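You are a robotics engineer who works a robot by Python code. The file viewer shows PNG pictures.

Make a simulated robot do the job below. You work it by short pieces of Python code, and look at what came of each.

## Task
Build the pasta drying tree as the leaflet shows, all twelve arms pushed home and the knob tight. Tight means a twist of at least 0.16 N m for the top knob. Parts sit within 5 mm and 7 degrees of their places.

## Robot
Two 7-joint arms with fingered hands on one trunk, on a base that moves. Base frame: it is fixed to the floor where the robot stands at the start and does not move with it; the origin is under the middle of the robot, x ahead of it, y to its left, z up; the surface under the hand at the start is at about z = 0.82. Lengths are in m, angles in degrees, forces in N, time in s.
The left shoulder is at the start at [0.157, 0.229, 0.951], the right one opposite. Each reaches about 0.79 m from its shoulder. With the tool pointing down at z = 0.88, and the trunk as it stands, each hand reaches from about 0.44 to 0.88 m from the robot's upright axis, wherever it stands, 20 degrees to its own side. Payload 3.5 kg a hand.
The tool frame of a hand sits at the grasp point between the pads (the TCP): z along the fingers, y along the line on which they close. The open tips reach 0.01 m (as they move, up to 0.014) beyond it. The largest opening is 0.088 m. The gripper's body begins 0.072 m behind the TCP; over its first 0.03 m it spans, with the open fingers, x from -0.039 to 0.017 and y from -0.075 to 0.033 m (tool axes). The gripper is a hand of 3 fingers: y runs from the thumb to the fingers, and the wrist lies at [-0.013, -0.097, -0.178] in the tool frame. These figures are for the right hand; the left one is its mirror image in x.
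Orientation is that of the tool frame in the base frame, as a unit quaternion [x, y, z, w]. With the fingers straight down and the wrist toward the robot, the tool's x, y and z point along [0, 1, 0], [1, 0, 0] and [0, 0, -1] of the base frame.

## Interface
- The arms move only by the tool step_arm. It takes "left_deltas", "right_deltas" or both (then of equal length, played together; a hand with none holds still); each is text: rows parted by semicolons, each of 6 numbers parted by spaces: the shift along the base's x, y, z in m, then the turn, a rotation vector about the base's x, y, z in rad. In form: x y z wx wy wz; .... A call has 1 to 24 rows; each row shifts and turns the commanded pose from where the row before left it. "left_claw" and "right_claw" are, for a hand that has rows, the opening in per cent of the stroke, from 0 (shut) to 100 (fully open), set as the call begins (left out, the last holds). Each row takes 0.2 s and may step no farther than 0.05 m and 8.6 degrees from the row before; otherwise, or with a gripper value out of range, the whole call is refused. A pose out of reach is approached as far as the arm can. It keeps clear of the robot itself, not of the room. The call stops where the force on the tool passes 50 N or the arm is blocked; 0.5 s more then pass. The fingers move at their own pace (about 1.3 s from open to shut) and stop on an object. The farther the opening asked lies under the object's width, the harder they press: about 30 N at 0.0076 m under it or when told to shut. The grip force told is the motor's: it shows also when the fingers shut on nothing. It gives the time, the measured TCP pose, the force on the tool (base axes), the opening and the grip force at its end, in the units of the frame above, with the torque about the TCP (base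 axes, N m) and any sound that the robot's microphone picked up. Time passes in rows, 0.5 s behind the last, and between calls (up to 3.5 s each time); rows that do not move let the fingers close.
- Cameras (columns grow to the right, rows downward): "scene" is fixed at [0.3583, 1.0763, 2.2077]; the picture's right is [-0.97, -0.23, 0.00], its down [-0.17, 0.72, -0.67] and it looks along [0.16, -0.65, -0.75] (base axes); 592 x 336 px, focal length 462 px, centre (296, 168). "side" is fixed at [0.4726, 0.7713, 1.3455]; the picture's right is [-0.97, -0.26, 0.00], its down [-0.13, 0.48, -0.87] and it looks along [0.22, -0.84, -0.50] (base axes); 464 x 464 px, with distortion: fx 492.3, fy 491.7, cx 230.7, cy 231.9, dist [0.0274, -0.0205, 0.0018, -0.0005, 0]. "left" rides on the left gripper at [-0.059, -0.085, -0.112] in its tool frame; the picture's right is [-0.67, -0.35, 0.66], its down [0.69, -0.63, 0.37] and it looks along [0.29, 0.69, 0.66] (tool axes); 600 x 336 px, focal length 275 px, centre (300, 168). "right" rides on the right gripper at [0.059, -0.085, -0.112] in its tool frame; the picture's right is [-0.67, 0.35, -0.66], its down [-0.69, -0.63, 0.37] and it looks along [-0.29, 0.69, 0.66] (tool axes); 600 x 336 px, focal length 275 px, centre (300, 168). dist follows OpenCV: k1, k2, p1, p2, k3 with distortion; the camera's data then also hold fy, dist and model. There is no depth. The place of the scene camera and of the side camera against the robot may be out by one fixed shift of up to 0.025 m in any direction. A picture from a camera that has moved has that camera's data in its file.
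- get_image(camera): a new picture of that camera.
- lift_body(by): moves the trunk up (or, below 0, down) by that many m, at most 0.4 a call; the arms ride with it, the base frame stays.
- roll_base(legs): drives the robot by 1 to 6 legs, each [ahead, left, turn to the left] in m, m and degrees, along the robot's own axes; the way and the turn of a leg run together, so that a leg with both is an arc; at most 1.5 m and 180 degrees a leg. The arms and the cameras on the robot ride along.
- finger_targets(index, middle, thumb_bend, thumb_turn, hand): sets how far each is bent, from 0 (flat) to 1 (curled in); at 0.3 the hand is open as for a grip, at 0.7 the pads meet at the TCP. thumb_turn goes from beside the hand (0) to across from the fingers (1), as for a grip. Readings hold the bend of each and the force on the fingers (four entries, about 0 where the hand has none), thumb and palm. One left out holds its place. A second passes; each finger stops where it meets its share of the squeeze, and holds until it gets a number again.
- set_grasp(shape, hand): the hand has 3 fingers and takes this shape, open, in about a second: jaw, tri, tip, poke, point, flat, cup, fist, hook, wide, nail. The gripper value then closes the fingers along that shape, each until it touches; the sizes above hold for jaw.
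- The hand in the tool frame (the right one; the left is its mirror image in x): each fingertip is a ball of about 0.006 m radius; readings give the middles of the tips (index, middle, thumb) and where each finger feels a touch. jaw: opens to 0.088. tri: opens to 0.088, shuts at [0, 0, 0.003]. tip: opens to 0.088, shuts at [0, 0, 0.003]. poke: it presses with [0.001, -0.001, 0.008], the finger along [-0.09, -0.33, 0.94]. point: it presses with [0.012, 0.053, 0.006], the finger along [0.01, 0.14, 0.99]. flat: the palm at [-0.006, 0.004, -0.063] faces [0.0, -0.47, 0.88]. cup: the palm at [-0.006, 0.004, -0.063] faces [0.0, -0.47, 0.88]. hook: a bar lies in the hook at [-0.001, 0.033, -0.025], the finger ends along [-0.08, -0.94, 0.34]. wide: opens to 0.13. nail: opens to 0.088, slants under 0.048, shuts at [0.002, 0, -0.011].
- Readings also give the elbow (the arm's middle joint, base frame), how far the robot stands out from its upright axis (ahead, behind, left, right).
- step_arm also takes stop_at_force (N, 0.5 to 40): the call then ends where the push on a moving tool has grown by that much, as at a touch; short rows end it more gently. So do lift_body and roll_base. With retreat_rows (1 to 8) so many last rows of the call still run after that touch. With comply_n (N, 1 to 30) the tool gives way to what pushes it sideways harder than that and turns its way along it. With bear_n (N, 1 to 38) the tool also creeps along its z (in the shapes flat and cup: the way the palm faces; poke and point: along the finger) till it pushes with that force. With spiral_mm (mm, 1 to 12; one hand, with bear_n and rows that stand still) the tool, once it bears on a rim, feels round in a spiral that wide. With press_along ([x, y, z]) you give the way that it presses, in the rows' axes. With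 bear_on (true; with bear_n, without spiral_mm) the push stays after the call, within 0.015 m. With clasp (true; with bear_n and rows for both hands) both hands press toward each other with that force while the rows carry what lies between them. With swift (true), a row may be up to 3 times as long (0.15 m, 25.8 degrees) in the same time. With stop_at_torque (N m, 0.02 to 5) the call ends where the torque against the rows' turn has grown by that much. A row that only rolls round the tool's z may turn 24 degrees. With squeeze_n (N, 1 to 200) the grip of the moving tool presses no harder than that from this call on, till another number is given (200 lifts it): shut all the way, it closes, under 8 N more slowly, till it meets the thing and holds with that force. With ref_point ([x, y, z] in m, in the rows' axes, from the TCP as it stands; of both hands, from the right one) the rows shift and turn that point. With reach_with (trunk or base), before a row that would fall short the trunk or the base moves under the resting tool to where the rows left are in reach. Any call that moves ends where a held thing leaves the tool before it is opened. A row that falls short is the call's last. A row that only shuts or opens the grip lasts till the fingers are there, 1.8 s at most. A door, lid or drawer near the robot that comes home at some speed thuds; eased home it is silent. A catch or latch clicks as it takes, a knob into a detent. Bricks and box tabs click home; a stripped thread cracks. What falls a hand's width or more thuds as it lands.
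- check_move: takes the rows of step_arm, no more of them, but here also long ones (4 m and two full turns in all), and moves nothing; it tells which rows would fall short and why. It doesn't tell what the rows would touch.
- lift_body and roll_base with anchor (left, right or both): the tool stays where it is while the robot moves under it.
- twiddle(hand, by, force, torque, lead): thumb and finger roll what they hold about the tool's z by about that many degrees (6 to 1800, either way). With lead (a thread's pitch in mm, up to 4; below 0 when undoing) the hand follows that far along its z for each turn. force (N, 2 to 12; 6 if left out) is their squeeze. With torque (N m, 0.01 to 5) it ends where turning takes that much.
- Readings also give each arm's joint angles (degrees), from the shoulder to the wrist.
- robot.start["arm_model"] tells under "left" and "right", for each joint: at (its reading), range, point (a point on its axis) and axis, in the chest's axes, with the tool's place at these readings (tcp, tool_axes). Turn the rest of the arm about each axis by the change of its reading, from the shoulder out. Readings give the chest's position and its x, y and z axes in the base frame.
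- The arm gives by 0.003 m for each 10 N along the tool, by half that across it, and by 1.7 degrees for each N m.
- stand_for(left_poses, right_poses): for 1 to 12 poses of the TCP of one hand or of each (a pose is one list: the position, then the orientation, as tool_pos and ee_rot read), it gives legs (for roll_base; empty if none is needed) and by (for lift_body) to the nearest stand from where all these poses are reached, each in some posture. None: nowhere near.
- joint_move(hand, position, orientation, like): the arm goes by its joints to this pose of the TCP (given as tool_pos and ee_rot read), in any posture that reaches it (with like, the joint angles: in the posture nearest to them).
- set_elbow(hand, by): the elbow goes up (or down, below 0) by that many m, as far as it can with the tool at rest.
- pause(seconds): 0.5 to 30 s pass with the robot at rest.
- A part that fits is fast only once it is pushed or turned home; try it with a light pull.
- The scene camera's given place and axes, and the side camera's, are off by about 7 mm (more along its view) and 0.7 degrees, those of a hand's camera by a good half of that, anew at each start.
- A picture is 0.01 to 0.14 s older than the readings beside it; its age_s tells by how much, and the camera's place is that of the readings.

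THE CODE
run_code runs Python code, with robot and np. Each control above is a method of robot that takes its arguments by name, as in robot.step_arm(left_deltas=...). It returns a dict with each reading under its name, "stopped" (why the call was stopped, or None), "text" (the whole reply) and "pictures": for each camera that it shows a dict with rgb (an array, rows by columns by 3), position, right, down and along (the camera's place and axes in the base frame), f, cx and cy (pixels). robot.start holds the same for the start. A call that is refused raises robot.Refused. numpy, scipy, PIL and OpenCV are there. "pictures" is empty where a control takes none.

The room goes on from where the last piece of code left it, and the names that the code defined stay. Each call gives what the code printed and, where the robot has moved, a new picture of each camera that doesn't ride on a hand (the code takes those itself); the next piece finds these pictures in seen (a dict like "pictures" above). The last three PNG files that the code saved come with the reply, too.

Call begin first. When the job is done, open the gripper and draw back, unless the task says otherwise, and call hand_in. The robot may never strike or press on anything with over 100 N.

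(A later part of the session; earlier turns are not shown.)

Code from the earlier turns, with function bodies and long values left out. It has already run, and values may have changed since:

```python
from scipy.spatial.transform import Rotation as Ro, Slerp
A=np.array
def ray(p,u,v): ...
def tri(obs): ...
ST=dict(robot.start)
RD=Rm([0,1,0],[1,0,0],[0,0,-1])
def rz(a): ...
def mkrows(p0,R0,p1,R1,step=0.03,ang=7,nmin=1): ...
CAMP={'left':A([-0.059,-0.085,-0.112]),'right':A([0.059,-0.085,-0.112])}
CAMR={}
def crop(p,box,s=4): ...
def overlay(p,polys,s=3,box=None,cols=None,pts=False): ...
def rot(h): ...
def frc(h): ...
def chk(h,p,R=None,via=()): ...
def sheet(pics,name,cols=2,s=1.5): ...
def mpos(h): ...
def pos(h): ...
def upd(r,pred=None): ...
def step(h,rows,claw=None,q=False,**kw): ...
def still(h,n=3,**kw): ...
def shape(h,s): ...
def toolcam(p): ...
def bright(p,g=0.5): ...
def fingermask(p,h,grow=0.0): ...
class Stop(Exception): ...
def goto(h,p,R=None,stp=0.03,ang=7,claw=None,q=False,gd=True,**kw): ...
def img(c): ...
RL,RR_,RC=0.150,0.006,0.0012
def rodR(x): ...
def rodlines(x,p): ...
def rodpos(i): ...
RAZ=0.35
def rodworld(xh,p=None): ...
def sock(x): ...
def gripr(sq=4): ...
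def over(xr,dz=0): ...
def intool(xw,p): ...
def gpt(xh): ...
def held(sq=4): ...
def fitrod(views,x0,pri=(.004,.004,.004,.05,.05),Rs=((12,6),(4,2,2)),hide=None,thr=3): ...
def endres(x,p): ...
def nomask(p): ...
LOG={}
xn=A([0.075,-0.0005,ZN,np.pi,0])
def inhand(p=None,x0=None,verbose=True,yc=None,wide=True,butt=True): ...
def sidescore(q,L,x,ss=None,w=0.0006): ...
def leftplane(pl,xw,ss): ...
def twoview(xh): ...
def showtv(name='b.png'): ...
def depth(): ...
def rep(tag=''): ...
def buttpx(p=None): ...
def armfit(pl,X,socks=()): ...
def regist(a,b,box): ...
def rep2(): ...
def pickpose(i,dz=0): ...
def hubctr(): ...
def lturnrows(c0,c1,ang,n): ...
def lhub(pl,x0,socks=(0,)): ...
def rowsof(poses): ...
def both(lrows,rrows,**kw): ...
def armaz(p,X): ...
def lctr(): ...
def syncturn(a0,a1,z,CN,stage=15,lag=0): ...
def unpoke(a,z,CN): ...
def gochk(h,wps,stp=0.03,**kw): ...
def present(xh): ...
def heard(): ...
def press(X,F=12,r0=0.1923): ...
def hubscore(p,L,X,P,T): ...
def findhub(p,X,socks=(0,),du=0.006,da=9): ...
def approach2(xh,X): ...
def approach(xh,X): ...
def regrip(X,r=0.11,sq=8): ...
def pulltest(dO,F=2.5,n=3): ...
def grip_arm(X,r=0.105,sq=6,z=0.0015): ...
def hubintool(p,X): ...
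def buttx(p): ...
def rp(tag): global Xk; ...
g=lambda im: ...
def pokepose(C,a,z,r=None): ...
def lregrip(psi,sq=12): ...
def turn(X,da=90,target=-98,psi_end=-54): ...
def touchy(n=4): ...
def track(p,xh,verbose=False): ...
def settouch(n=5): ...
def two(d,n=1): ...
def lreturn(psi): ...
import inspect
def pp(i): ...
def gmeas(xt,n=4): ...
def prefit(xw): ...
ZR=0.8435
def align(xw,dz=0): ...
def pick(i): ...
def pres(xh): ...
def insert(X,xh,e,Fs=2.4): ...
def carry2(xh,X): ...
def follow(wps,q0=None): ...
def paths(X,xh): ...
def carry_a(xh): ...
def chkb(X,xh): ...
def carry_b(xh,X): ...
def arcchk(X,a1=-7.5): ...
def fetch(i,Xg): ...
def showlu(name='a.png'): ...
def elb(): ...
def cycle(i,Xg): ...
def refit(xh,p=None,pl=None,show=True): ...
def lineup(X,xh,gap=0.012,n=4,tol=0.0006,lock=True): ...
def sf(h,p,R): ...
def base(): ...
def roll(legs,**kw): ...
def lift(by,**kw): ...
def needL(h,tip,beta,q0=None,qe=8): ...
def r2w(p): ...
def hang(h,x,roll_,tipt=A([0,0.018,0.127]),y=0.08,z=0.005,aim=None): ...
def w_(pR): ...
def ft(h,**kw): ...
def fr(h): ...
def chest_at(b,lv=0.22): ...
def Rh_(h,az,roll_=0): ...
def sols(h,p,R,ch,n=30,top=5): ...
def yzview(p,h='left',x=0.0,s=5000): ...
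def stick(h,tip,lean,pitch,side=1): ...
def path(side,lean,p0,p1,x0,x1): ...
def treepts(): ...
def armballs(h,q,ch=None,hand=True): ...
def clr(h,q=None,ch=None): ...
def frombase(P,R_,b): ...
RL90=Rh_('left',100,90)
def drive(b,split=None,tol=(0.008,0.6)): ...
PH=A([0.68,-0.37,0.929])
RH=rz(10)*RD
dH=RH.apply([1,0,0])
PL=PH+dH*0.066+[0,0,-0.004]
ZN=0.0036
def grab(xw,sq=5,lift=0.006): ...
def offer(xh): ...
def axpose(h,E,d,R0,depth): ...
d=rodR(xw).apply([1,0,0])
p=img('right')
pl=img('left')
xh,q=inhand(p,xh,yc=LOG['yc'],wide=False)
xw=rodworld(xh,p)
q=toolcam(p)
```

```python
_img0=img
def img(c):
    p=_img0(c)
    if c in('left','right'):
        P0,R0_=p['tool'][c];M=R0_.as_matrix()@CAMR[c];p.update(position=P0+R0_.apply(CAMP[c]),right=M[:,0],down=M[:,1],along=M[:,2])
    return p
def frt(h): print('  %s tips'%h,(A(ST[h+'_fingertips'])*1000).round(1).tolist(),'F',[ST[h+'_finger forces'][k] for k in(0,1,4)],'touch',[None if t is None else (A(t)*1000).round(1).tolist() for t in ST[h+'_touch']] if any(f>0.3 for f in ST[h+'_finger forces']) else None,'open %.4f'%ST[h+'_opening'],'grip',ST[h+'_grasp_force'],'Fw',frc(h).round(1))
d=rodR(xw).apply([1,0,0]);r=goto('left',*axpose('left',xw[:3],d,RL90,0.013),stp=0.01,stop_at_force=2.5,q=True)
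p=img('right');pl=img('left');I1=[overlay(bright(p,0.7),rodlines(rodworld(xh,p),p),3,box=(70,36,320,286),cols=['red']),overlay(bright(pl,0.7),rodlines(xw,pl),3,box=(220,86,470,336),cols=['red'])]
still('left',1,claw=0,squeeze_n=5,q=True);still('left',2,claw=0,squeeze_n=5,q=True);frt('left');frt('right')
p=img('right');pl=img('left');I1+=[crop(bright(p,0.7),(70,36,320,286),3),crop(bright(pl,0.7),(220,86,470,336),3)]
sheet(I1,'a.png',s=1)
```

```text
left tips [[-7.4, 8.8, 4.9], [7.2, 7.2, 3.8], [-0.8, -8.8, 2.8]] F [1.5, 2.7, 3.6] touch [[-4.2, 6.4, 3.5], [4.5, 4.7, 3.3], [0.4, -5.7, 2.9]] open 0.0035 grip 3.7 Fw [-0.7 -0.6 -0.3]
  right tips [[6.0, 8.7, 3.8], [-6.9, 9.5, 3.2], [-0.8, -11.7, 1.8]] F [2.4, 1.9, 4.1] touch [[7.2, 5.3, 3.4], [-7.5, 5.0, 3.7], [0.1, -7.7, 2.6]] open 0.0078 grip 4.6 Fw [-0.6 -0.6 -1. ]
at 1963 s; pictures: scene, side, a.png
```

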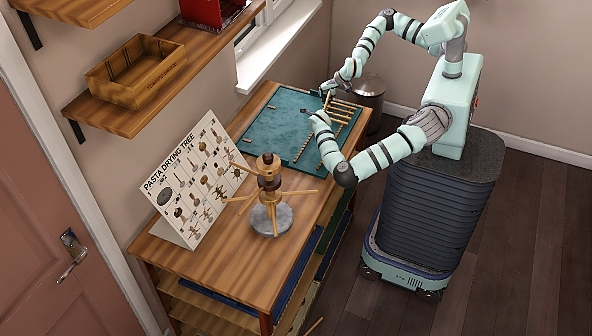

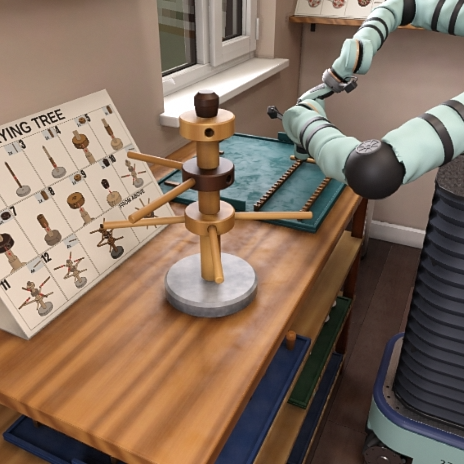

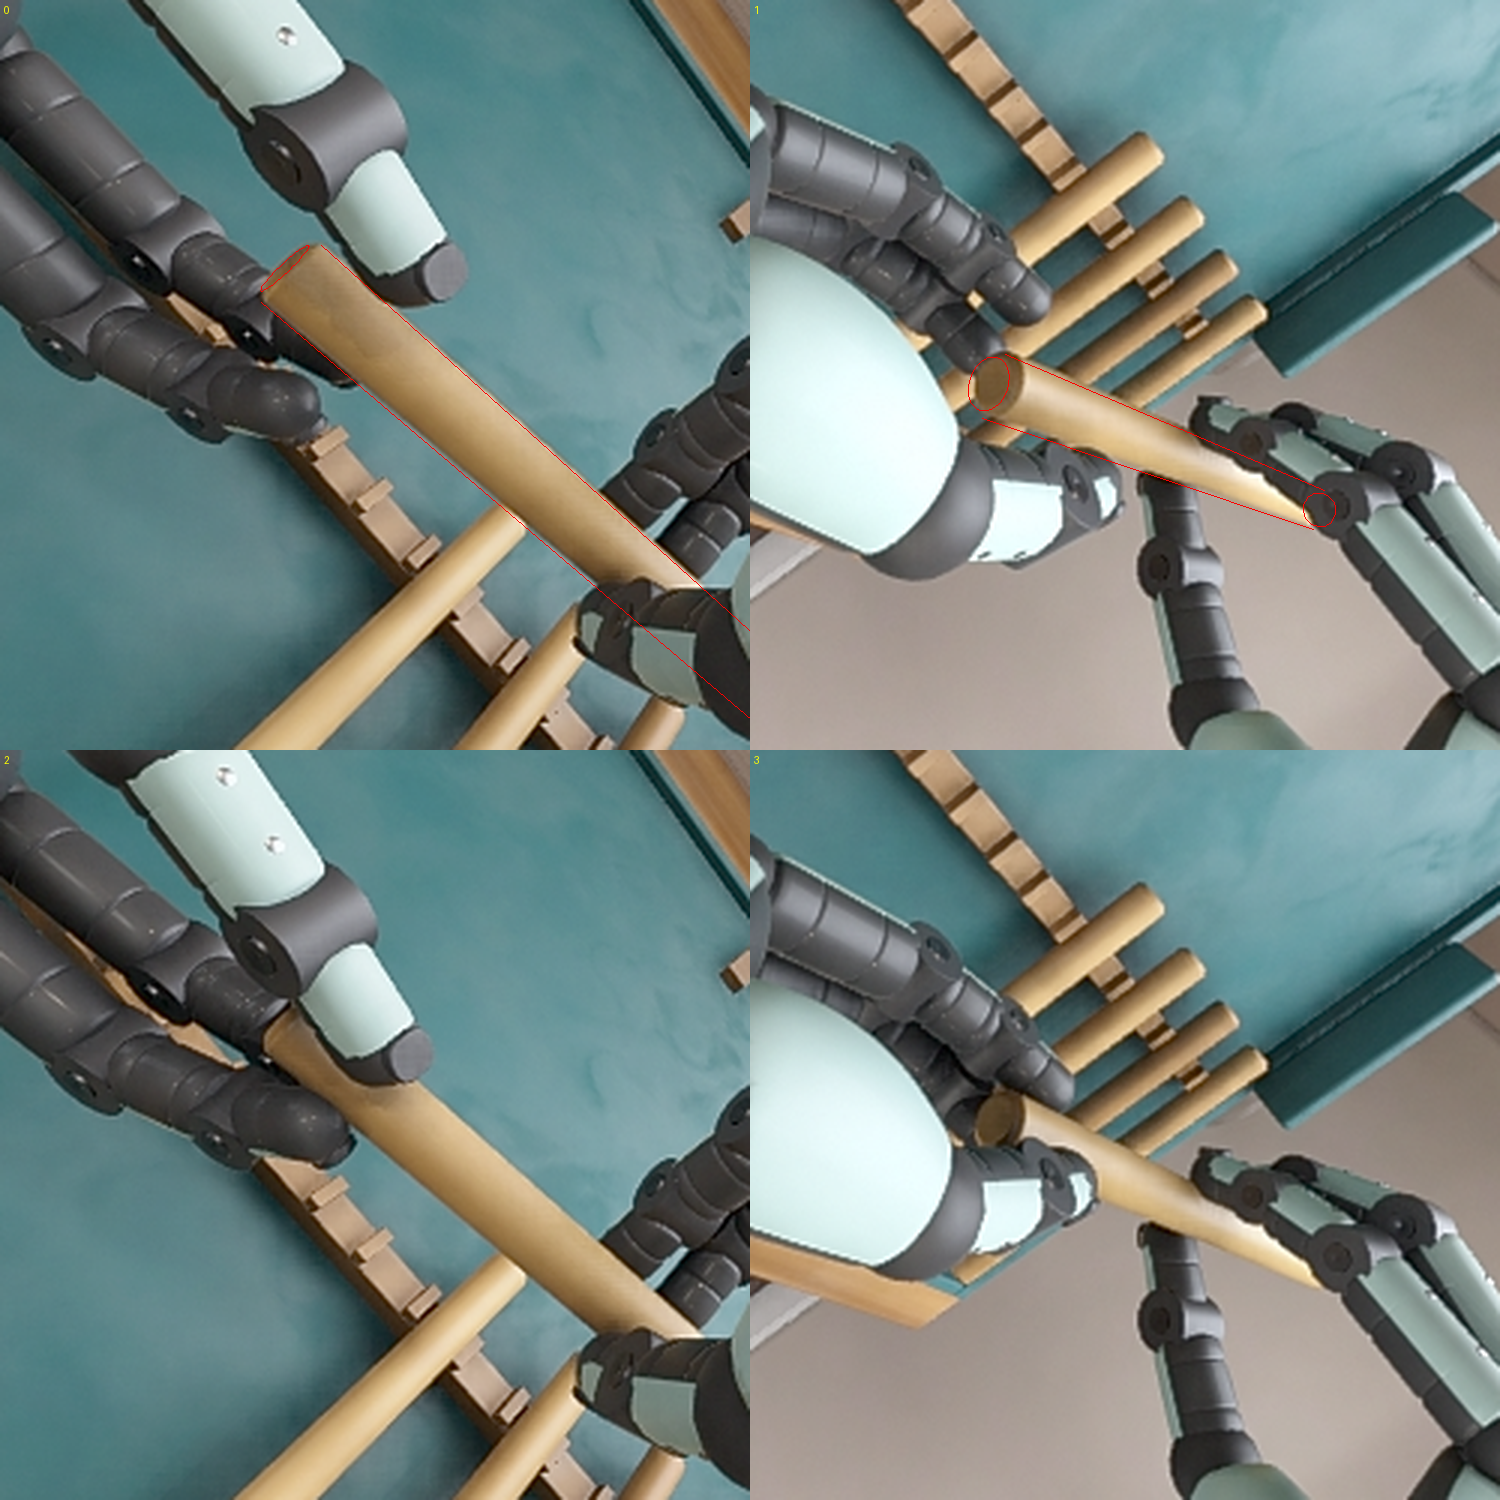

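```python
for sq in(9,14,20):
    still('left',3,claw=0,squeeze_n=sq,q=True);frt('left')
    tp=A(ST['left_fingertips'])
    if tp[1,0]-tp[0,0]>0.0175: break
frt('right')
still('right',2,claw=35,q=True);upd(robot.pause(seconds=1));frt('left')
p=img('right');pl=img('left');sheet([crop(bright(p,0.7),(70,36,420,336),2),crop(bright(pl,0.7),(170,36,520,336),2)],'a.png',s=1.2)
```

```text
left tips [[-6.4, 8.8, 2.9], [7.4, 7.1, 3.1], [-0.8, -8.8, 2.8]] F [3.3, 5.4, 6.2] touch [[-4.1, 6.3, 2.7], [3.9, 5.5, 5.7], [-0.4, -4.7, 2.9]] open 0.0049 grip 6.7 Fw [0.  0.4 0.1]
  left tips [[-6.4, 8.8, 2.9], [7.4, 7.1, 3.1], [0.3, -8.6, 1.7]] F [5.0, 7.1, 9.3] touch [[-5.1, 6.0, 3.4], [4.6, 3.7, 6.2], [-0.9, -4.9, 2.5]] open 0.0051 grip 9.9 Fw [ 0.2 -0.2 -0.6]
  left tips [[-8.5, 9.7, 4.1], [7.7, -0.4, 1.6], [-0.6, -5.3, 1.6]] F [9.7, 5.6, 9.6] touch [[-6.5, 7.8, 2.5], [4.0, 4.1, -0.2], [-0.2, -1.3, 1.9]] open 0.0025 grip 14.0 Fw [-0.  -0.3  0.1]
  right tips [[6.0, 8.7, 3.8], [-6.9, 9.5, 3.2], [-0.8, -11.7, 1.8]] F [2.3, 1.9, 4.2] touch [[8.2, 4.5, 4.3], [-7.4, 3.9, 2.5], [0.3, -6.6, 2.4]] open 0.0081 grip 4.6 Fw [ 0.5  0.7 -0.1]
  left tips [[-8.3, 10.6, 4.2], [9.5, -0.2, 1.6], [0.8, -4.4, 1.9]] F [11.1, 8.6, 10.7] touch [[-5.9, 8.9, 4.2], [4.7, 2.9, 2.6], [0.9, 0.0, 2.0]] open 0.0014 grip 13.8 Fw [-0.2  0.5  0.6]
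at 1968 s; pictures: scene, side, a.png
```

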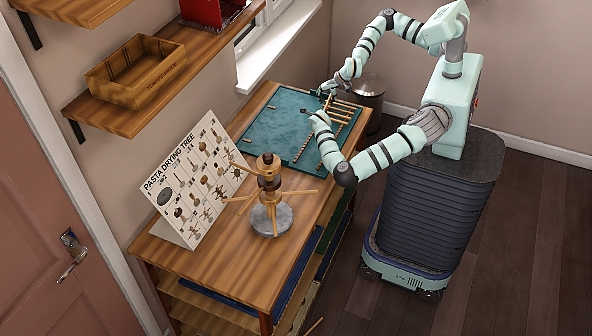

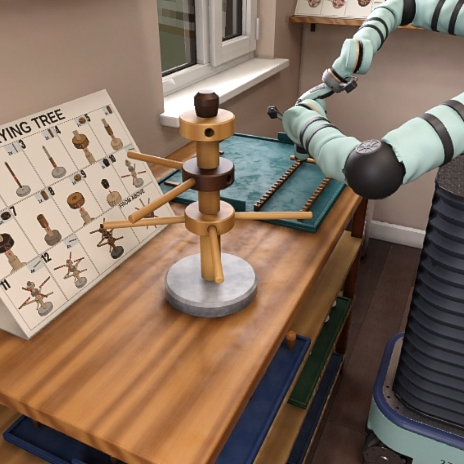

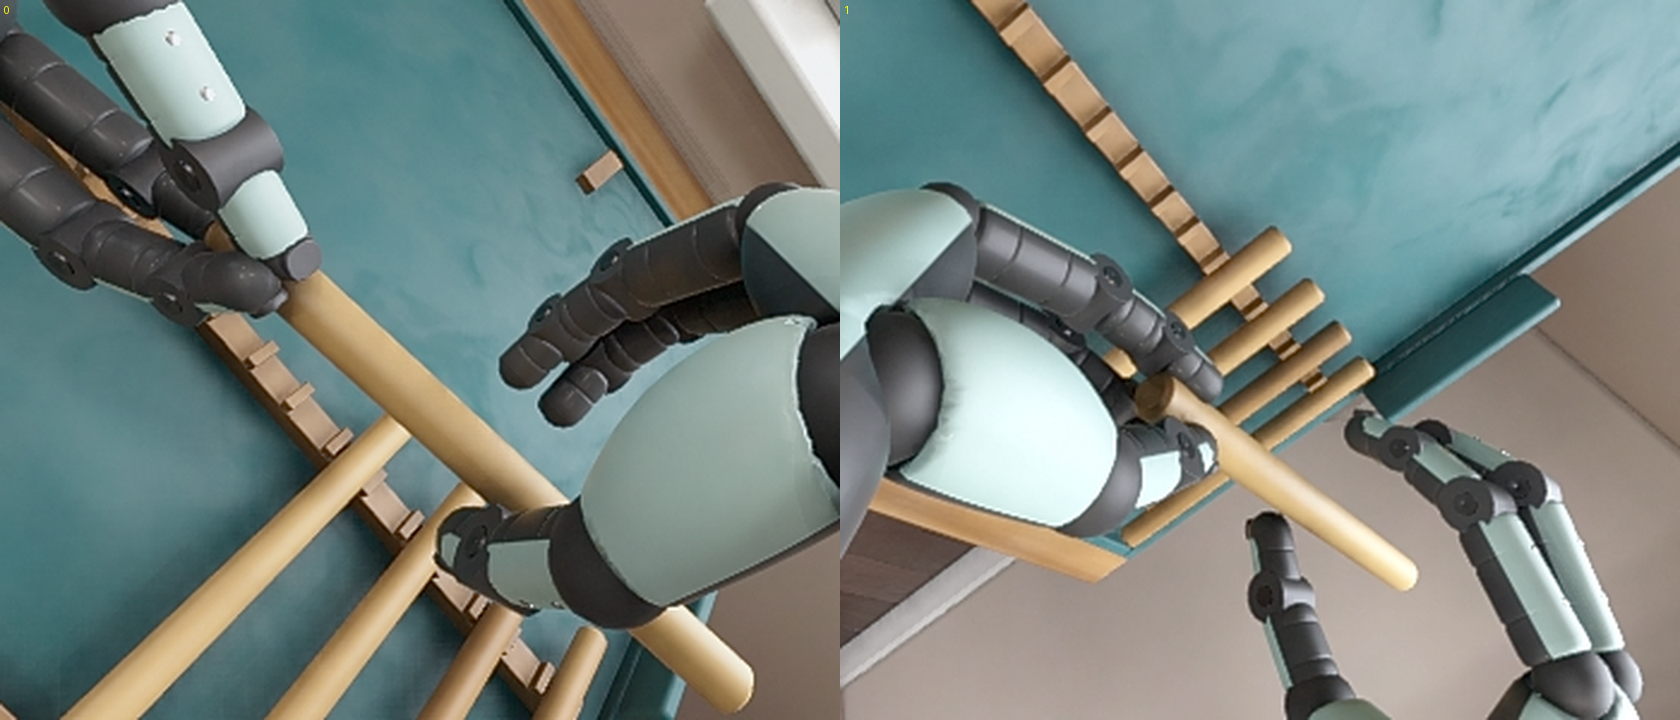

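```python
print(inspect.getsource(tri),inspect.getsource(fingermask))
def two_pts(a,b): d=A(b)-A(a);d/=np.linalg.norm(d);return np.r_[a,np.arctan2(d[1],d[0]),np.arcsin(d[2])]
def tri2(obs):
    M=np.zeros((3,3));v=np.zeros(3)
    for p_,uv in obs:
        d=ray(p_,*uv);d=d/np.linalg.norm(d);Q=np.eye(3)-np.outer(d,d);M+=Q;v+=Q@p_['position']
    return np.linalg.solve(M,v)
E2=tri2([(p,(371,321)),(pl,(405.4,276.8))]);c0=pos('left')+rot('left').apply([0.0005,0.0055,0.003]);d=(E2-c0)/np.linalg.norm(E2-c0)
x0=two_pts(E2-d*RL,E2);x1=fitrod([nomask(p),nomask(pl)],x0,hide=(0.0,0.025),Rs=((5,3),(2,2)));print(x0,x1)
dl=rot('left').inv().apply(rodR(x1).apply([1,0,0]));print('in left: end',rot('left').inv().apply(x1[:3]-pos('left'))*1000,'dir',dl)
sheet([overlay(bright(p,0.7),rodlines(x1,p),3,box=(120,86,420,336),cols=['red']),overlay(bright(pl,0.7),rodlines(x1,pl),3,box=(220,86,520,336),cols=['red'])],'a.png',s=1)
```

```text
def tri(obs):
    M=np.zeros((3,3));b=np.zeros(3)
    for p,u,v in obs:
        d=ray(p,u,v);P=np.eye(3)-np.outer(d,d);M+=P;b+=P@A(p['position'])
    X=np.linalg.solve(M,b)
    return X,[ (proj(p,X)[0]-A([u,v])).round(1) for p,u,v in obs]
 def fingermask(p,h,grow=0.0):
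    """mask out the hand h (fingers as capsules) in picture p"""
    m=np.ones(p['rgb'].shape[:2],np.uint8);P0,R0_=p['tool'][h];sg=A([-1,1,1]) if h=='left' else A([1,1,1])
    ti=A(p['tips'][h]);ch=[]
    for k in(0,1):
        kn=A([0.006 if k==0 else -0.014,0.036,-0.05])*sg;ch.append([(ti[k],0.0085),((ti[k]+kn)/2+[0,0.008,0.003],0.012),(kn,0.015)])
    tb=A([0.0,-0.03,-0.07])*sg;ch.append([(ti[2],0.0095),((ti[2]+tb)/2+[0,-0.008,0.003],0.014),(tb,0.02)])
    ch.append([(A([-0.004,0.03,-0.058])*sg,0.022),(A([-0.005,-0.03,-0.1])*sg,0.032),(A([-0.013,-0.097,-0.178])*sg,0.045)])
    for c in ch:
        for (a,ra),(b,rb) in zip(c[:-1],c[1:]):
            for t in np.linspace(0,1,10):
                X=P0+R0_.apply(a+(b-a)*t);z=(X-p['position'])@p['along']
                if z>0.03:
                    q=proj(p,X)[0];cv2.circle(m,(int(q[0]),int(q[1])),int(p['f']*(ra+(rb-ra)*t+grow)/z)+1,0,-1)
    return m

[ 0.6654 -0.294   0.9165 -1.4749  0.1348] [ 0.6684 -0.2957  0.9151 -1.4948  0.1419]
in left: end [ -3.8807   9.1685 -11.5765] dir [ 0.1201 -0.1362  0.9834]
at 1968 s; pictures: a.png
```

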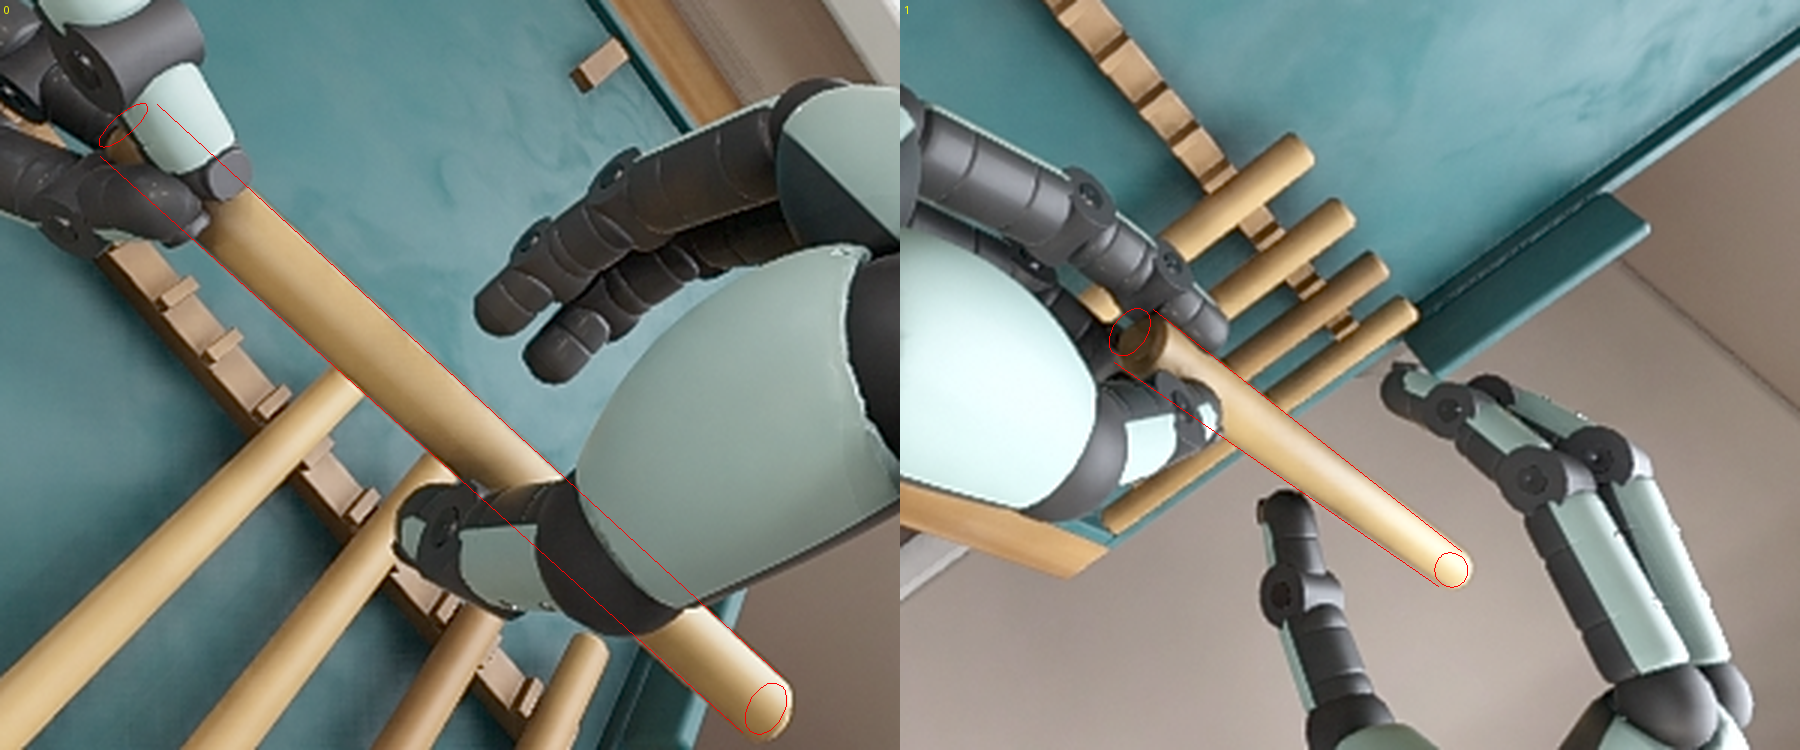

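```python
p_,R_=over(x1,0);p_=p_+R_.apply([0,0,0.0008]);rows=mkrows(pos('right'),rot('right'),p_,R_,0.005,4);print(len(rows),(p_-pos('right'))*1000)
r=both([np.zeros(6)]*len(rows),rows,left_claw=0,right_claw=28,squeeze_n=6);frt('left')
p=img('right');pl=img('left');x2=fitrod([nomask(p),nomask(pl)],x1,hide=(0.0,0.025),Rs=((6,3),(2,2)));xt=intool(x2,p);print('in right',gpt(xt)*1000,xt)
sheet([overlay(bright(p,0.7),rodlines(x2,p),3,box=(120,86,420,336),cols=['red']),overlay(bright(pl,0.7),rodlines(x2,pl),3,box=(220,86,520,336),cols=['red'])],'a.png',s=1)
if abs(gpt(xt)[2]-0.0036)<0.0013 and abs(gpt(xt)[1])<0.003: gripr(4);frt('right');frt('left')
```

```text
3 [-5.4087  1.6935  0.6683]
  left tips [[-9.3, 11.8, 3.8], [8.9, 0.3, 0.4], [0.0, -5.2, 2.7]] F [6.1, 6.6, 3.7] touch [[-6.0, 9.4, 3.8], [4.9, 4.4, 1.8], [1.7, -0.8, 1.3]] open 0.0017 grip 4.3 Fw [0.2 0.  0.2]
in right [ 0.     -1.1004  6.7371] [ 0.0729 -0.0001  0.0012  3.1553  0.0762]
at 1969 s; pictures: scene, side, a.png
```

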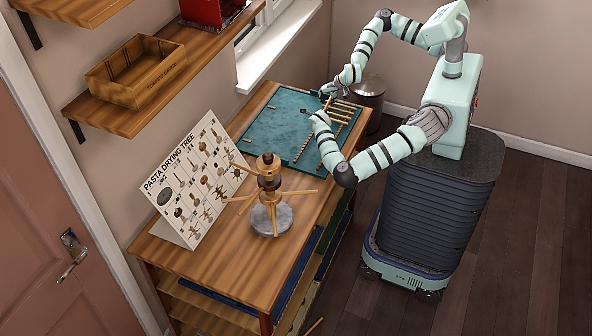

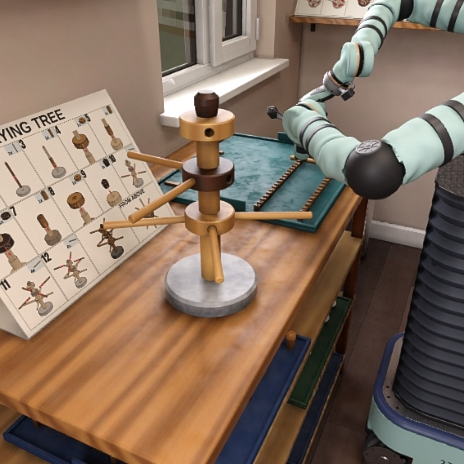

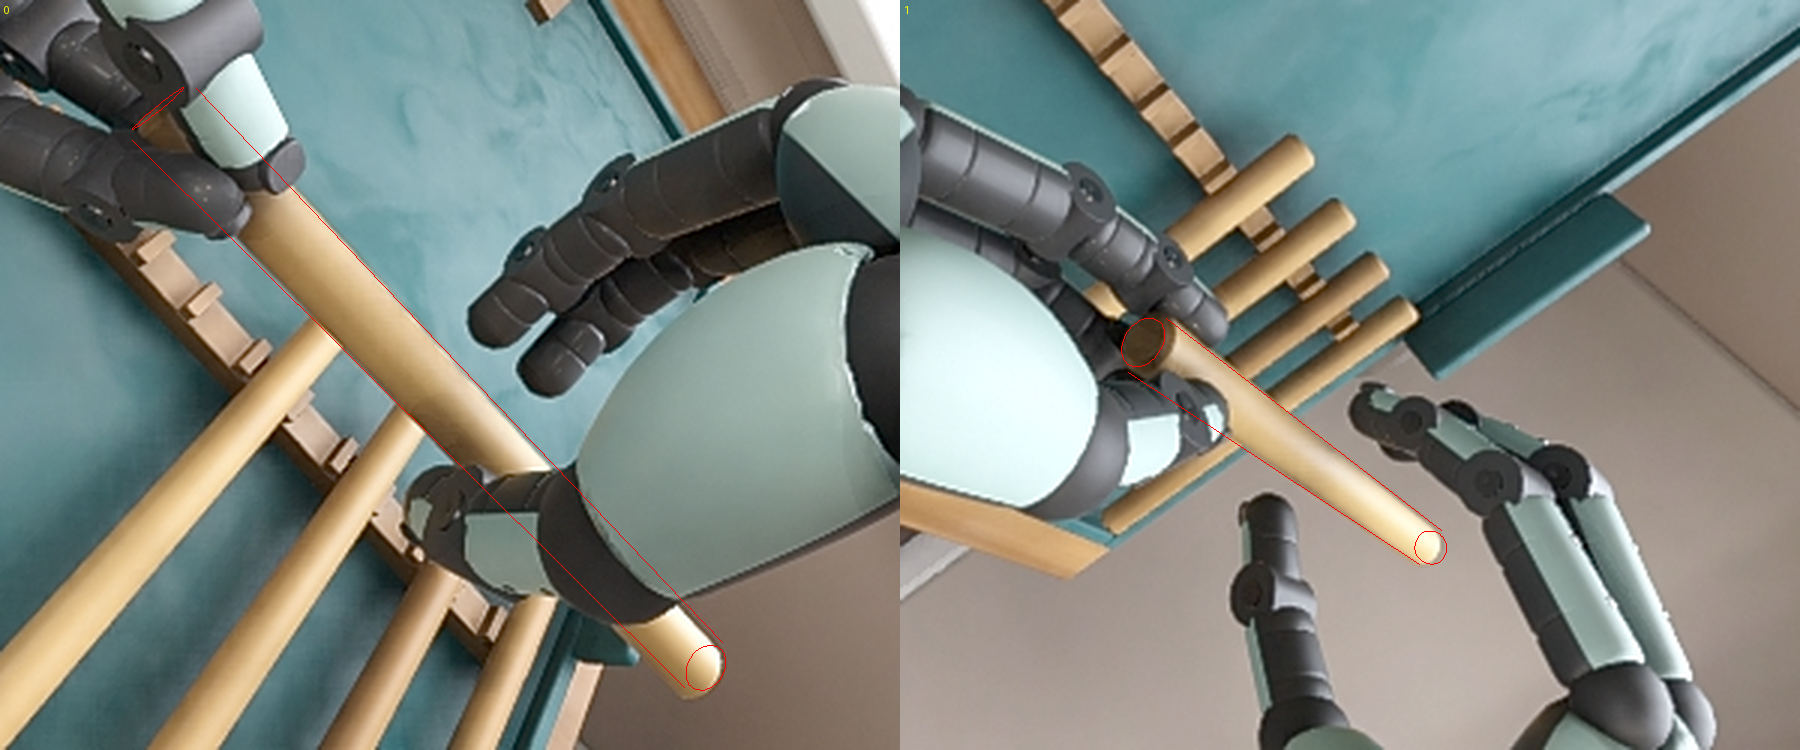

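```python
for k in range(3):
    p_,R_=over(x2,0);p_=p_+R_.apply([0,0,0.0009]);step('right',mkrows(pos('right'),rot('right'),p_,R_,0.005,4),q=True)
    p=img('right');pl=img('left');x2=fitrod([nomask(p),nomask(pl)],x2,hide=(0.0,0.025),Rs=((5,3),(2,2)));xt=intool(x2,p);print('in right',gpt(xt)*1000,xt);frt('left')
    if abs(gpt(xt)[2]-0.0034)<0.001 and abs(gpt(xt)[1])<0.002: gripr(4);frt('right');frt('left');break
p=img('right');pl=img('left')
sheet([overlay(bright(p,0.7),rodlines(x2,p),3,box=(120,86,420,336),cols=['red']),overlay(bright(pl,0.7),rodlines(x2,pl),3,box=(220,86,520,336),cols=['red'])],'a.png',s=1)
```

```text
in right [ 0.     -0.0529  7.421 ] [0.0739 0.0001 0.0033 3.1433 0.0559]
  left tips [[-9.3, 11.8, 3.8], [8.3, -0.1, 2.3], [1.3, -4.9, 2.8]] F [6.2, 6.7, 3.4] touch [[-5.7, 10.2, 4.0], [3.9, 3.6, 2.4], [1.9, -1.0, 1.9]] open 0.0001 grip 4.0 Fw [-0.2 -0.2 -0.3]
in right [ 0.     -0.7774  3.7155] [ 0.0758 -0.001   0.0035  3.1392  0.0031]
  left tips [[-9.3, 11.8, 3.8], [8.3, -0.1, 2.3], [1.3, -4.9, 2.8]] F [6.2, 6.7, 3.4] touch [[-6.5, 10.1, 4.6], [3.8, 4.2, 2.2], [2.0, -1.4, 2.2]] open 0.0002 grip 4.1 Fw [ 0.3 -0.3 -0.6]
  right tips [[8.1, 7.4, 4.8], [-7.7, 7.3, 3.5], [-0.5, -13.3, 3.3]] F [3.2, 1.7, 4.7] touch [[8.3, 2.4, 4.7], [-6.9, 2.5, 4.2], [-0.7, -8.7, 3.3]] open 0.0037 grip 4.6 Fw [ 0.4 -0.8  1.2]
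  left tips [[-9.2, 12.9, 5.4], [8.1, 0.2, 2.3], [-0.6, -5.4, 2.4]] F [7.3, 7.9, 2.4] touch [[-6.9, 11.6, 4.4], [4.0, 3.7, 4.4], [1.2, -0.1, 1.5]] open 0.0001 grip 4.8 Fw [-0.9  0.1  0. ]
at 1973 s; pictures: scene, side, a.png
```

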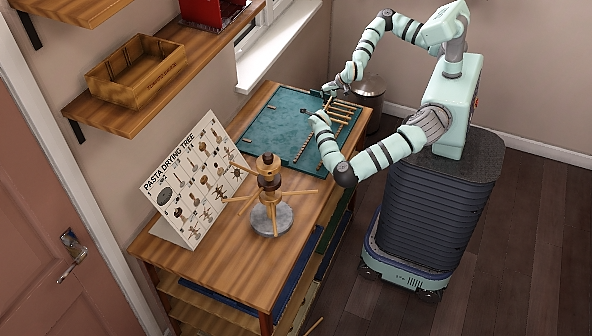

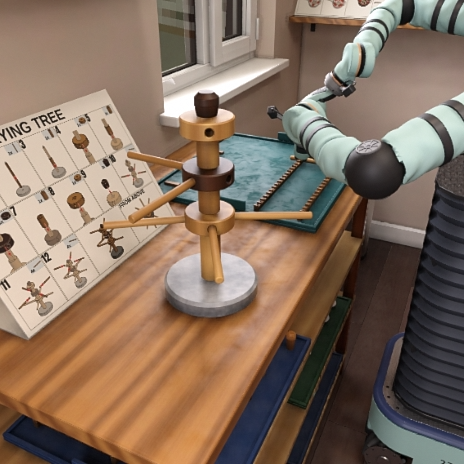

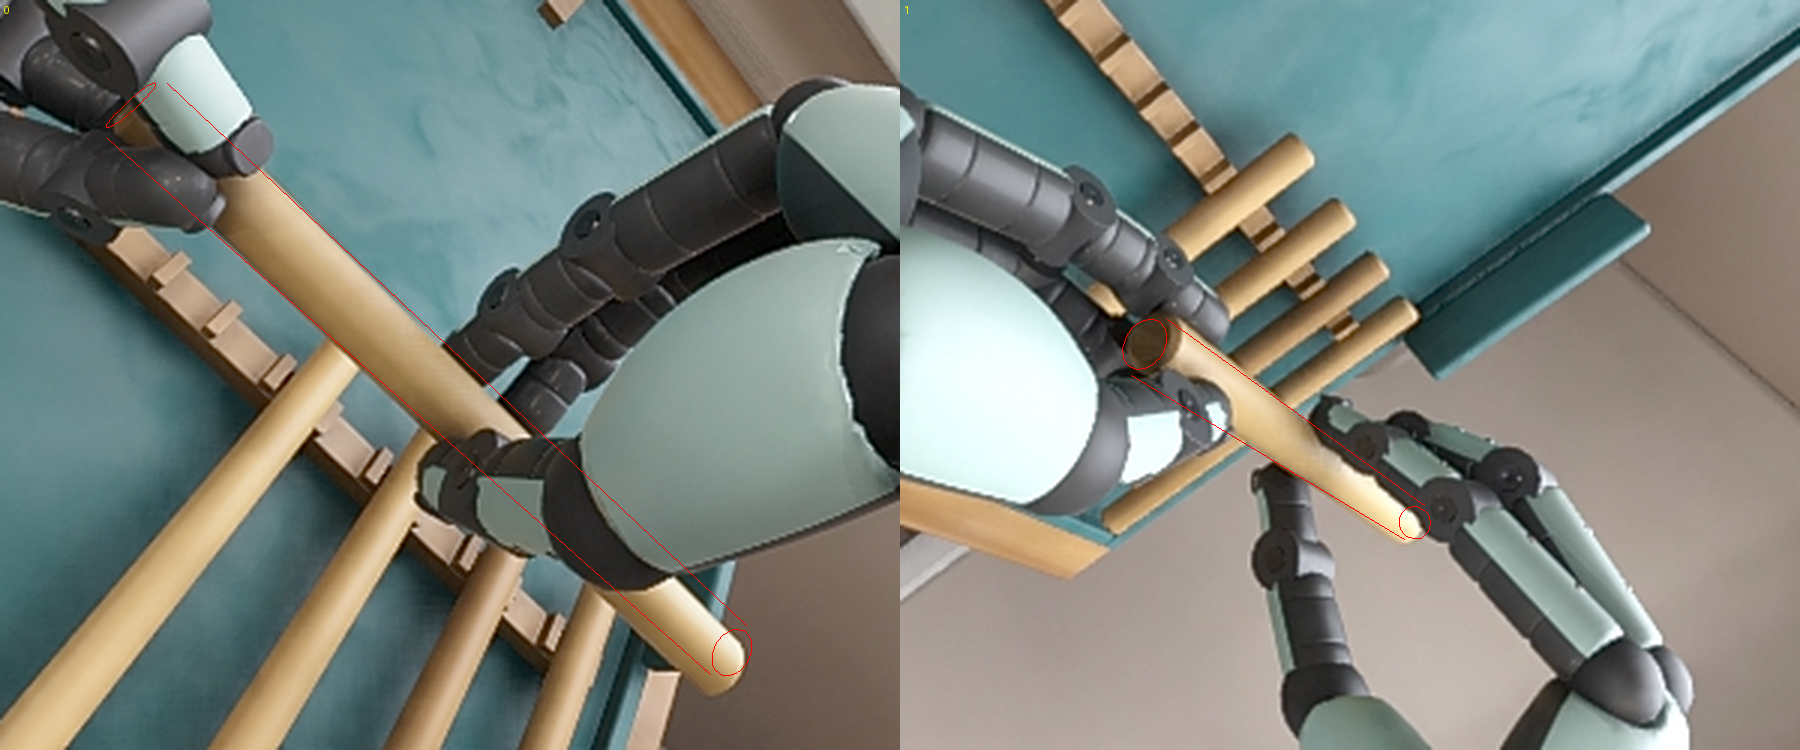

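```python
ft('left',index=0.5);frt('left');frt('right')
step('left',[np.r_[rot('left').apply([0.001,0,-0.005]),0,0,0]]*5,q=True);frt('left');frt('right')
still('left',2,claw=32,q=True);fr('left')
p=img('right');pl=img('left');xh,q=inhand(p,A([0.0758,-0.002,0.0035,np.pi,0]),yc=touchy(1)[0]);xw=rodworld(xh,p)
sheet([overlay(bright(p,0.7),rodlines(xw,p),3,box=(120,86,420,336),cols=['red']),overlay(bright(pl,0.7),rodlines(xw,pl),3,box=(220,86,520,336),cols=['red'])],'a.png',s=1)
```

```text
left tips [[-10.3, 20.9, 4.8], [7.9, 3.1, 3.2], [-0.8, -3.1, 1.0]] F [0.0, 0.0, 0.0] touch None open 0.0112 grip 0.1 Fw [-0.2 -0.5  0. ]
  right tips [[8.0, 7.6, 4.8], [-8.3, 8.3, 3.7], [-0.5, -13.3, 3.3]] F [3.6, 1.2, 4.3] touch [[7.7, 3.7, 4.8], [-8.4, 2.6, 5.2], [0.2, -7.8, 3.9]] open 0.0038 grip 4.4 Fw [0.8 0.4 0.5]
  left tips [[-5.3, 28.1, 4.9], [7.9, 3.1, 3.2], [-0.8, -3.1, 1.0]] F [0.1, 0.1, 0.1] touch None open 0.0160 grip 0.1 Fw [ 0.  -0.1  0.6]
  right tips [[7.6, 6.3, 3.7], [-8.3, 8.3, 3.7], [-0.9, -13.3, 2.7]] F [2.7, 1.7, 4.5] touch [[8.6, 2.8, 4.4], [-8.0, 4.3, 4.7], [-0.2, -8.4, 3.7]] open 0.0039 grip 3.8 Fw [-0.3 -0.3  0.2]
  bend [0.57, 0.57, 0.57, 1.0] tips [[-6.5, 19.6, 4.4], [7.4, 19.9, 3.6], [0.2, -20.4, 2.1]] F [0.0, 0.1, 0.0, 0.1, 0.1, 0.0]
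in hand: tip [75.1 -5.2  3.3] grip yz [-1.5  5.5] az,el -2.85 1.71 ends [2.97, 0.06] scores 35.0 17.2 5.9
at 1977 s; pictures: scene, side, a.png
```

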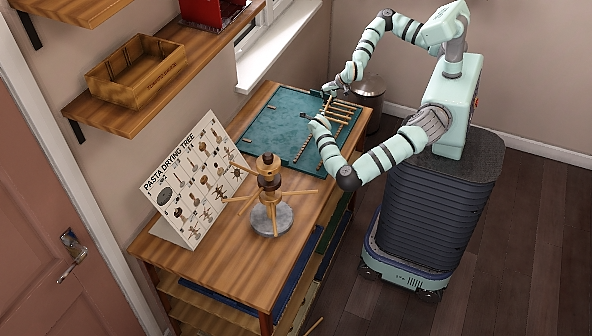

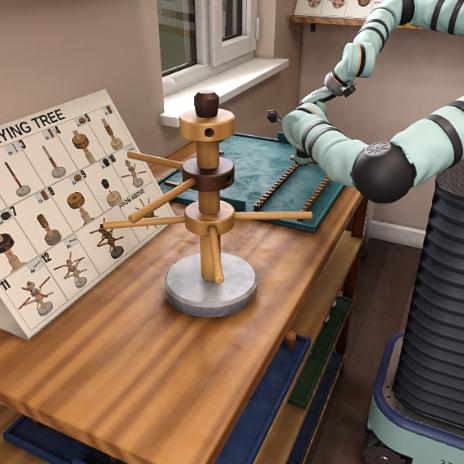

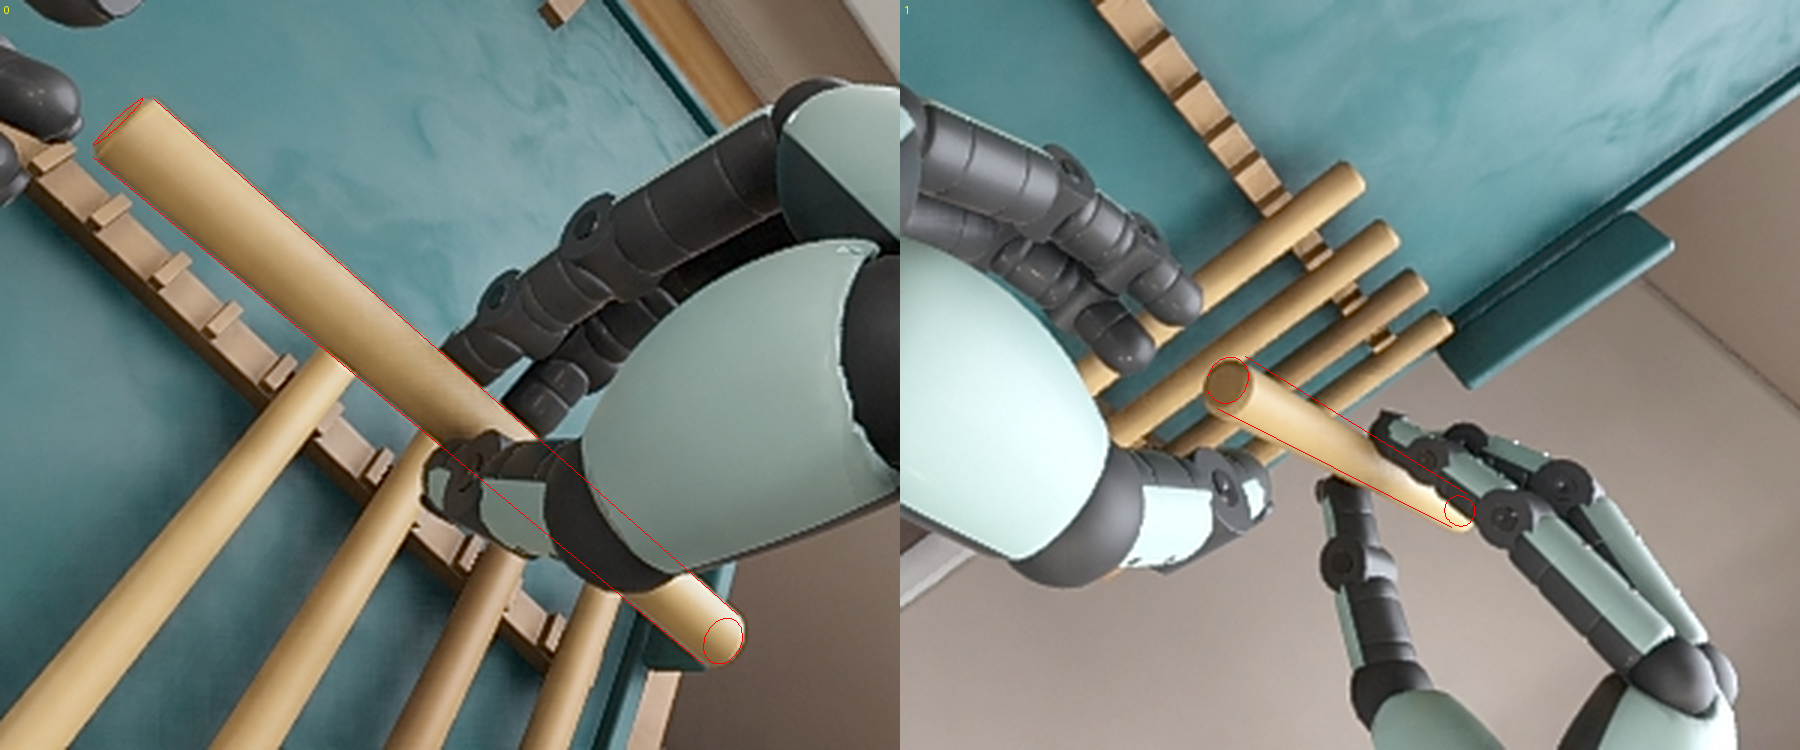

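```python
d=rodR(xw).apply([1,0,0]);r=goto('left',*axpose('left',xw[:3]+[0,0,0.001],d,RL90,0.014),stp=0.012,stop_at_force=2.5,q=True)
still('left',1,claw=0,squeeze_n=5,q=True);still('left',2,claw=0,squeeze_n=5,q=True);frt('left');print(ST['left_bend']);frt('right')
ff=ST['left_finger forces'];tp=A(ST['left_fingertips'])
if min(ff[0],ff[1],ff[4])>0.8 and abs(tp[0,1]-tp[1,1])<0.003:
    still('right',2,claw=35,q=True);frt('left');print(ST['left_bend'])
p=img('right');pl=img('left');sheet([crop(bright(p,0.7),(70,36,420,336),2),crop(bright(pl,0.7),(170,36,520,336),2)],'a.png',s=1.2)
```

```text
left tips [[-7.2, 2.0, 2.4], [5.9, 8.0, 3.6], [-0.5, -11.3, 2.6]] F [3.4, 3.3, 4.2] touch [[-2.5, 0.7, 1.8], [4.8, 4.5, 3.0], [1.1, -6.6, 3.8]] open 0.0006 grip 4.2 Fw [-0.7 -0.1  0.9]
[0.7, 0.68, 0.67, 1.0]
  right tips [[6.4, 6.5, 4.3], [-8.3, 8.3, 3.7], [-0.9, -13.3, 2.7]] F [3.0, 1.7, 4.7] touch [[6.5, 3.5, 5.3], [-7.7, 2.6, 5.5], [-1.0, -8.6, 4.7]] open 0.0039 grip 3.8 Fw [0.3 0.7 1. ]
at 1981 s; pictures: scene, side, a.png
```

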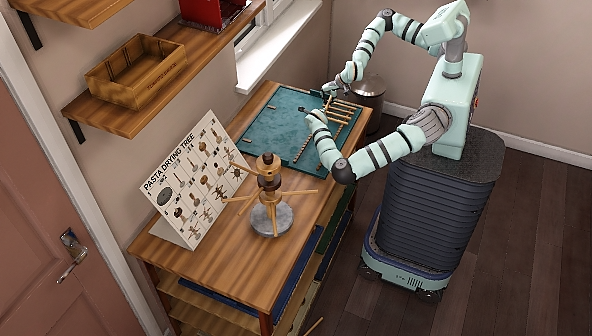

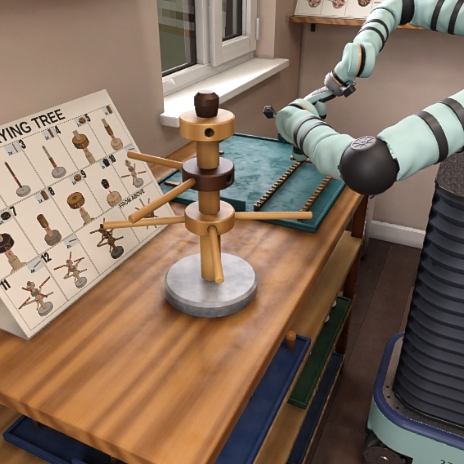

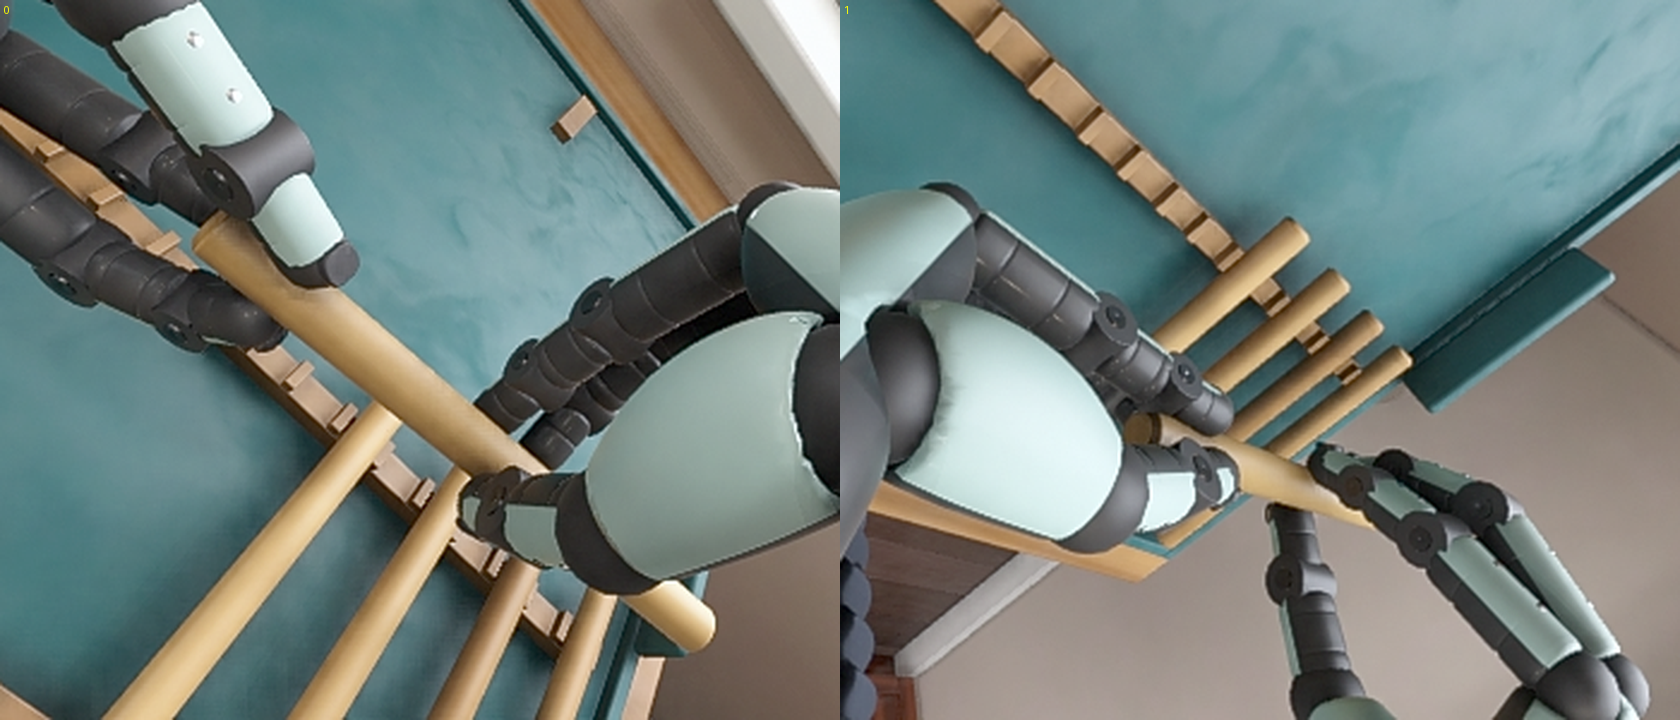

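```python
ft('left',index=0.69,middle=0.685,thumb_bend=0.658);frt('left');print(ST['left_bend'])
step('left',[np.r_[rot('left').apply([0.0025,-0.001,0]),0,0,0]],q=True,squeeze_n=14);frt('left')
ft('left',thumb_bend=0.69);frt('left');print(ST['left_bend']);frt('right')
p=img('right');pl=img('left');sheet([crop(bright(p,0.7),(70,36,420,336),2),crop(bright(pl,0.7),(170,36,520,336),2)],'a.png',s=1.2)
```

```text
left tips [[-7.1, 4.9, 4.2], [7.8, 7.9, 3.4], [-1.0, -12.6, 3.2]] F [0.0, 0.5, 0.7] touch [None, [5.0, 3.8, 4.6], [2.4, -7.4, 2.5]] open 0.0043 grip 0.9 Fw [0.1 0.2 1.1]
[0.68, 0.68, 0.66, 1.0]
  left tips [[-6.7, 9.2, 5.4], [7.8, 7.9, 3.4], [-0.3, -14.0, 2.3]] F [0.1, 0.2, 0.3] touch None open 0.0076 grip 0.1 Fw [-0.6 -0.1 -0.3]
  left tips [[-6.9, 12.3, 5.5], [9.7, 11.6, 3.4], [-0.5, -5.8, 1.3]] F [0.7, 1.7, 1.4] touch [[-3.5, 8.1, 6.3], [6.3, 9.1, 4.5], [0.4, -0.7, 2.3]] open 0.0049 grip 1.4 Fw [ 0.  -0.7 -0.3]
[0.6, 0.64, 0.68, 1.0]
  right tips [[7.7, 5.7, 4.3], [-7.6, 7.0, 3.5], [-0.6, -13.3, 3.2]] F [2.3, 2.5, 4.7] touch [[8.1, 2.2, 3.7], [-7.1, 3.7, 4.3], [0.7, -9.7, 4.5]] open 0.0054 grip 3.9 Fw [-0.3 -1.   0.6]
at 1983 s; pictures: scene, side, a.png
```

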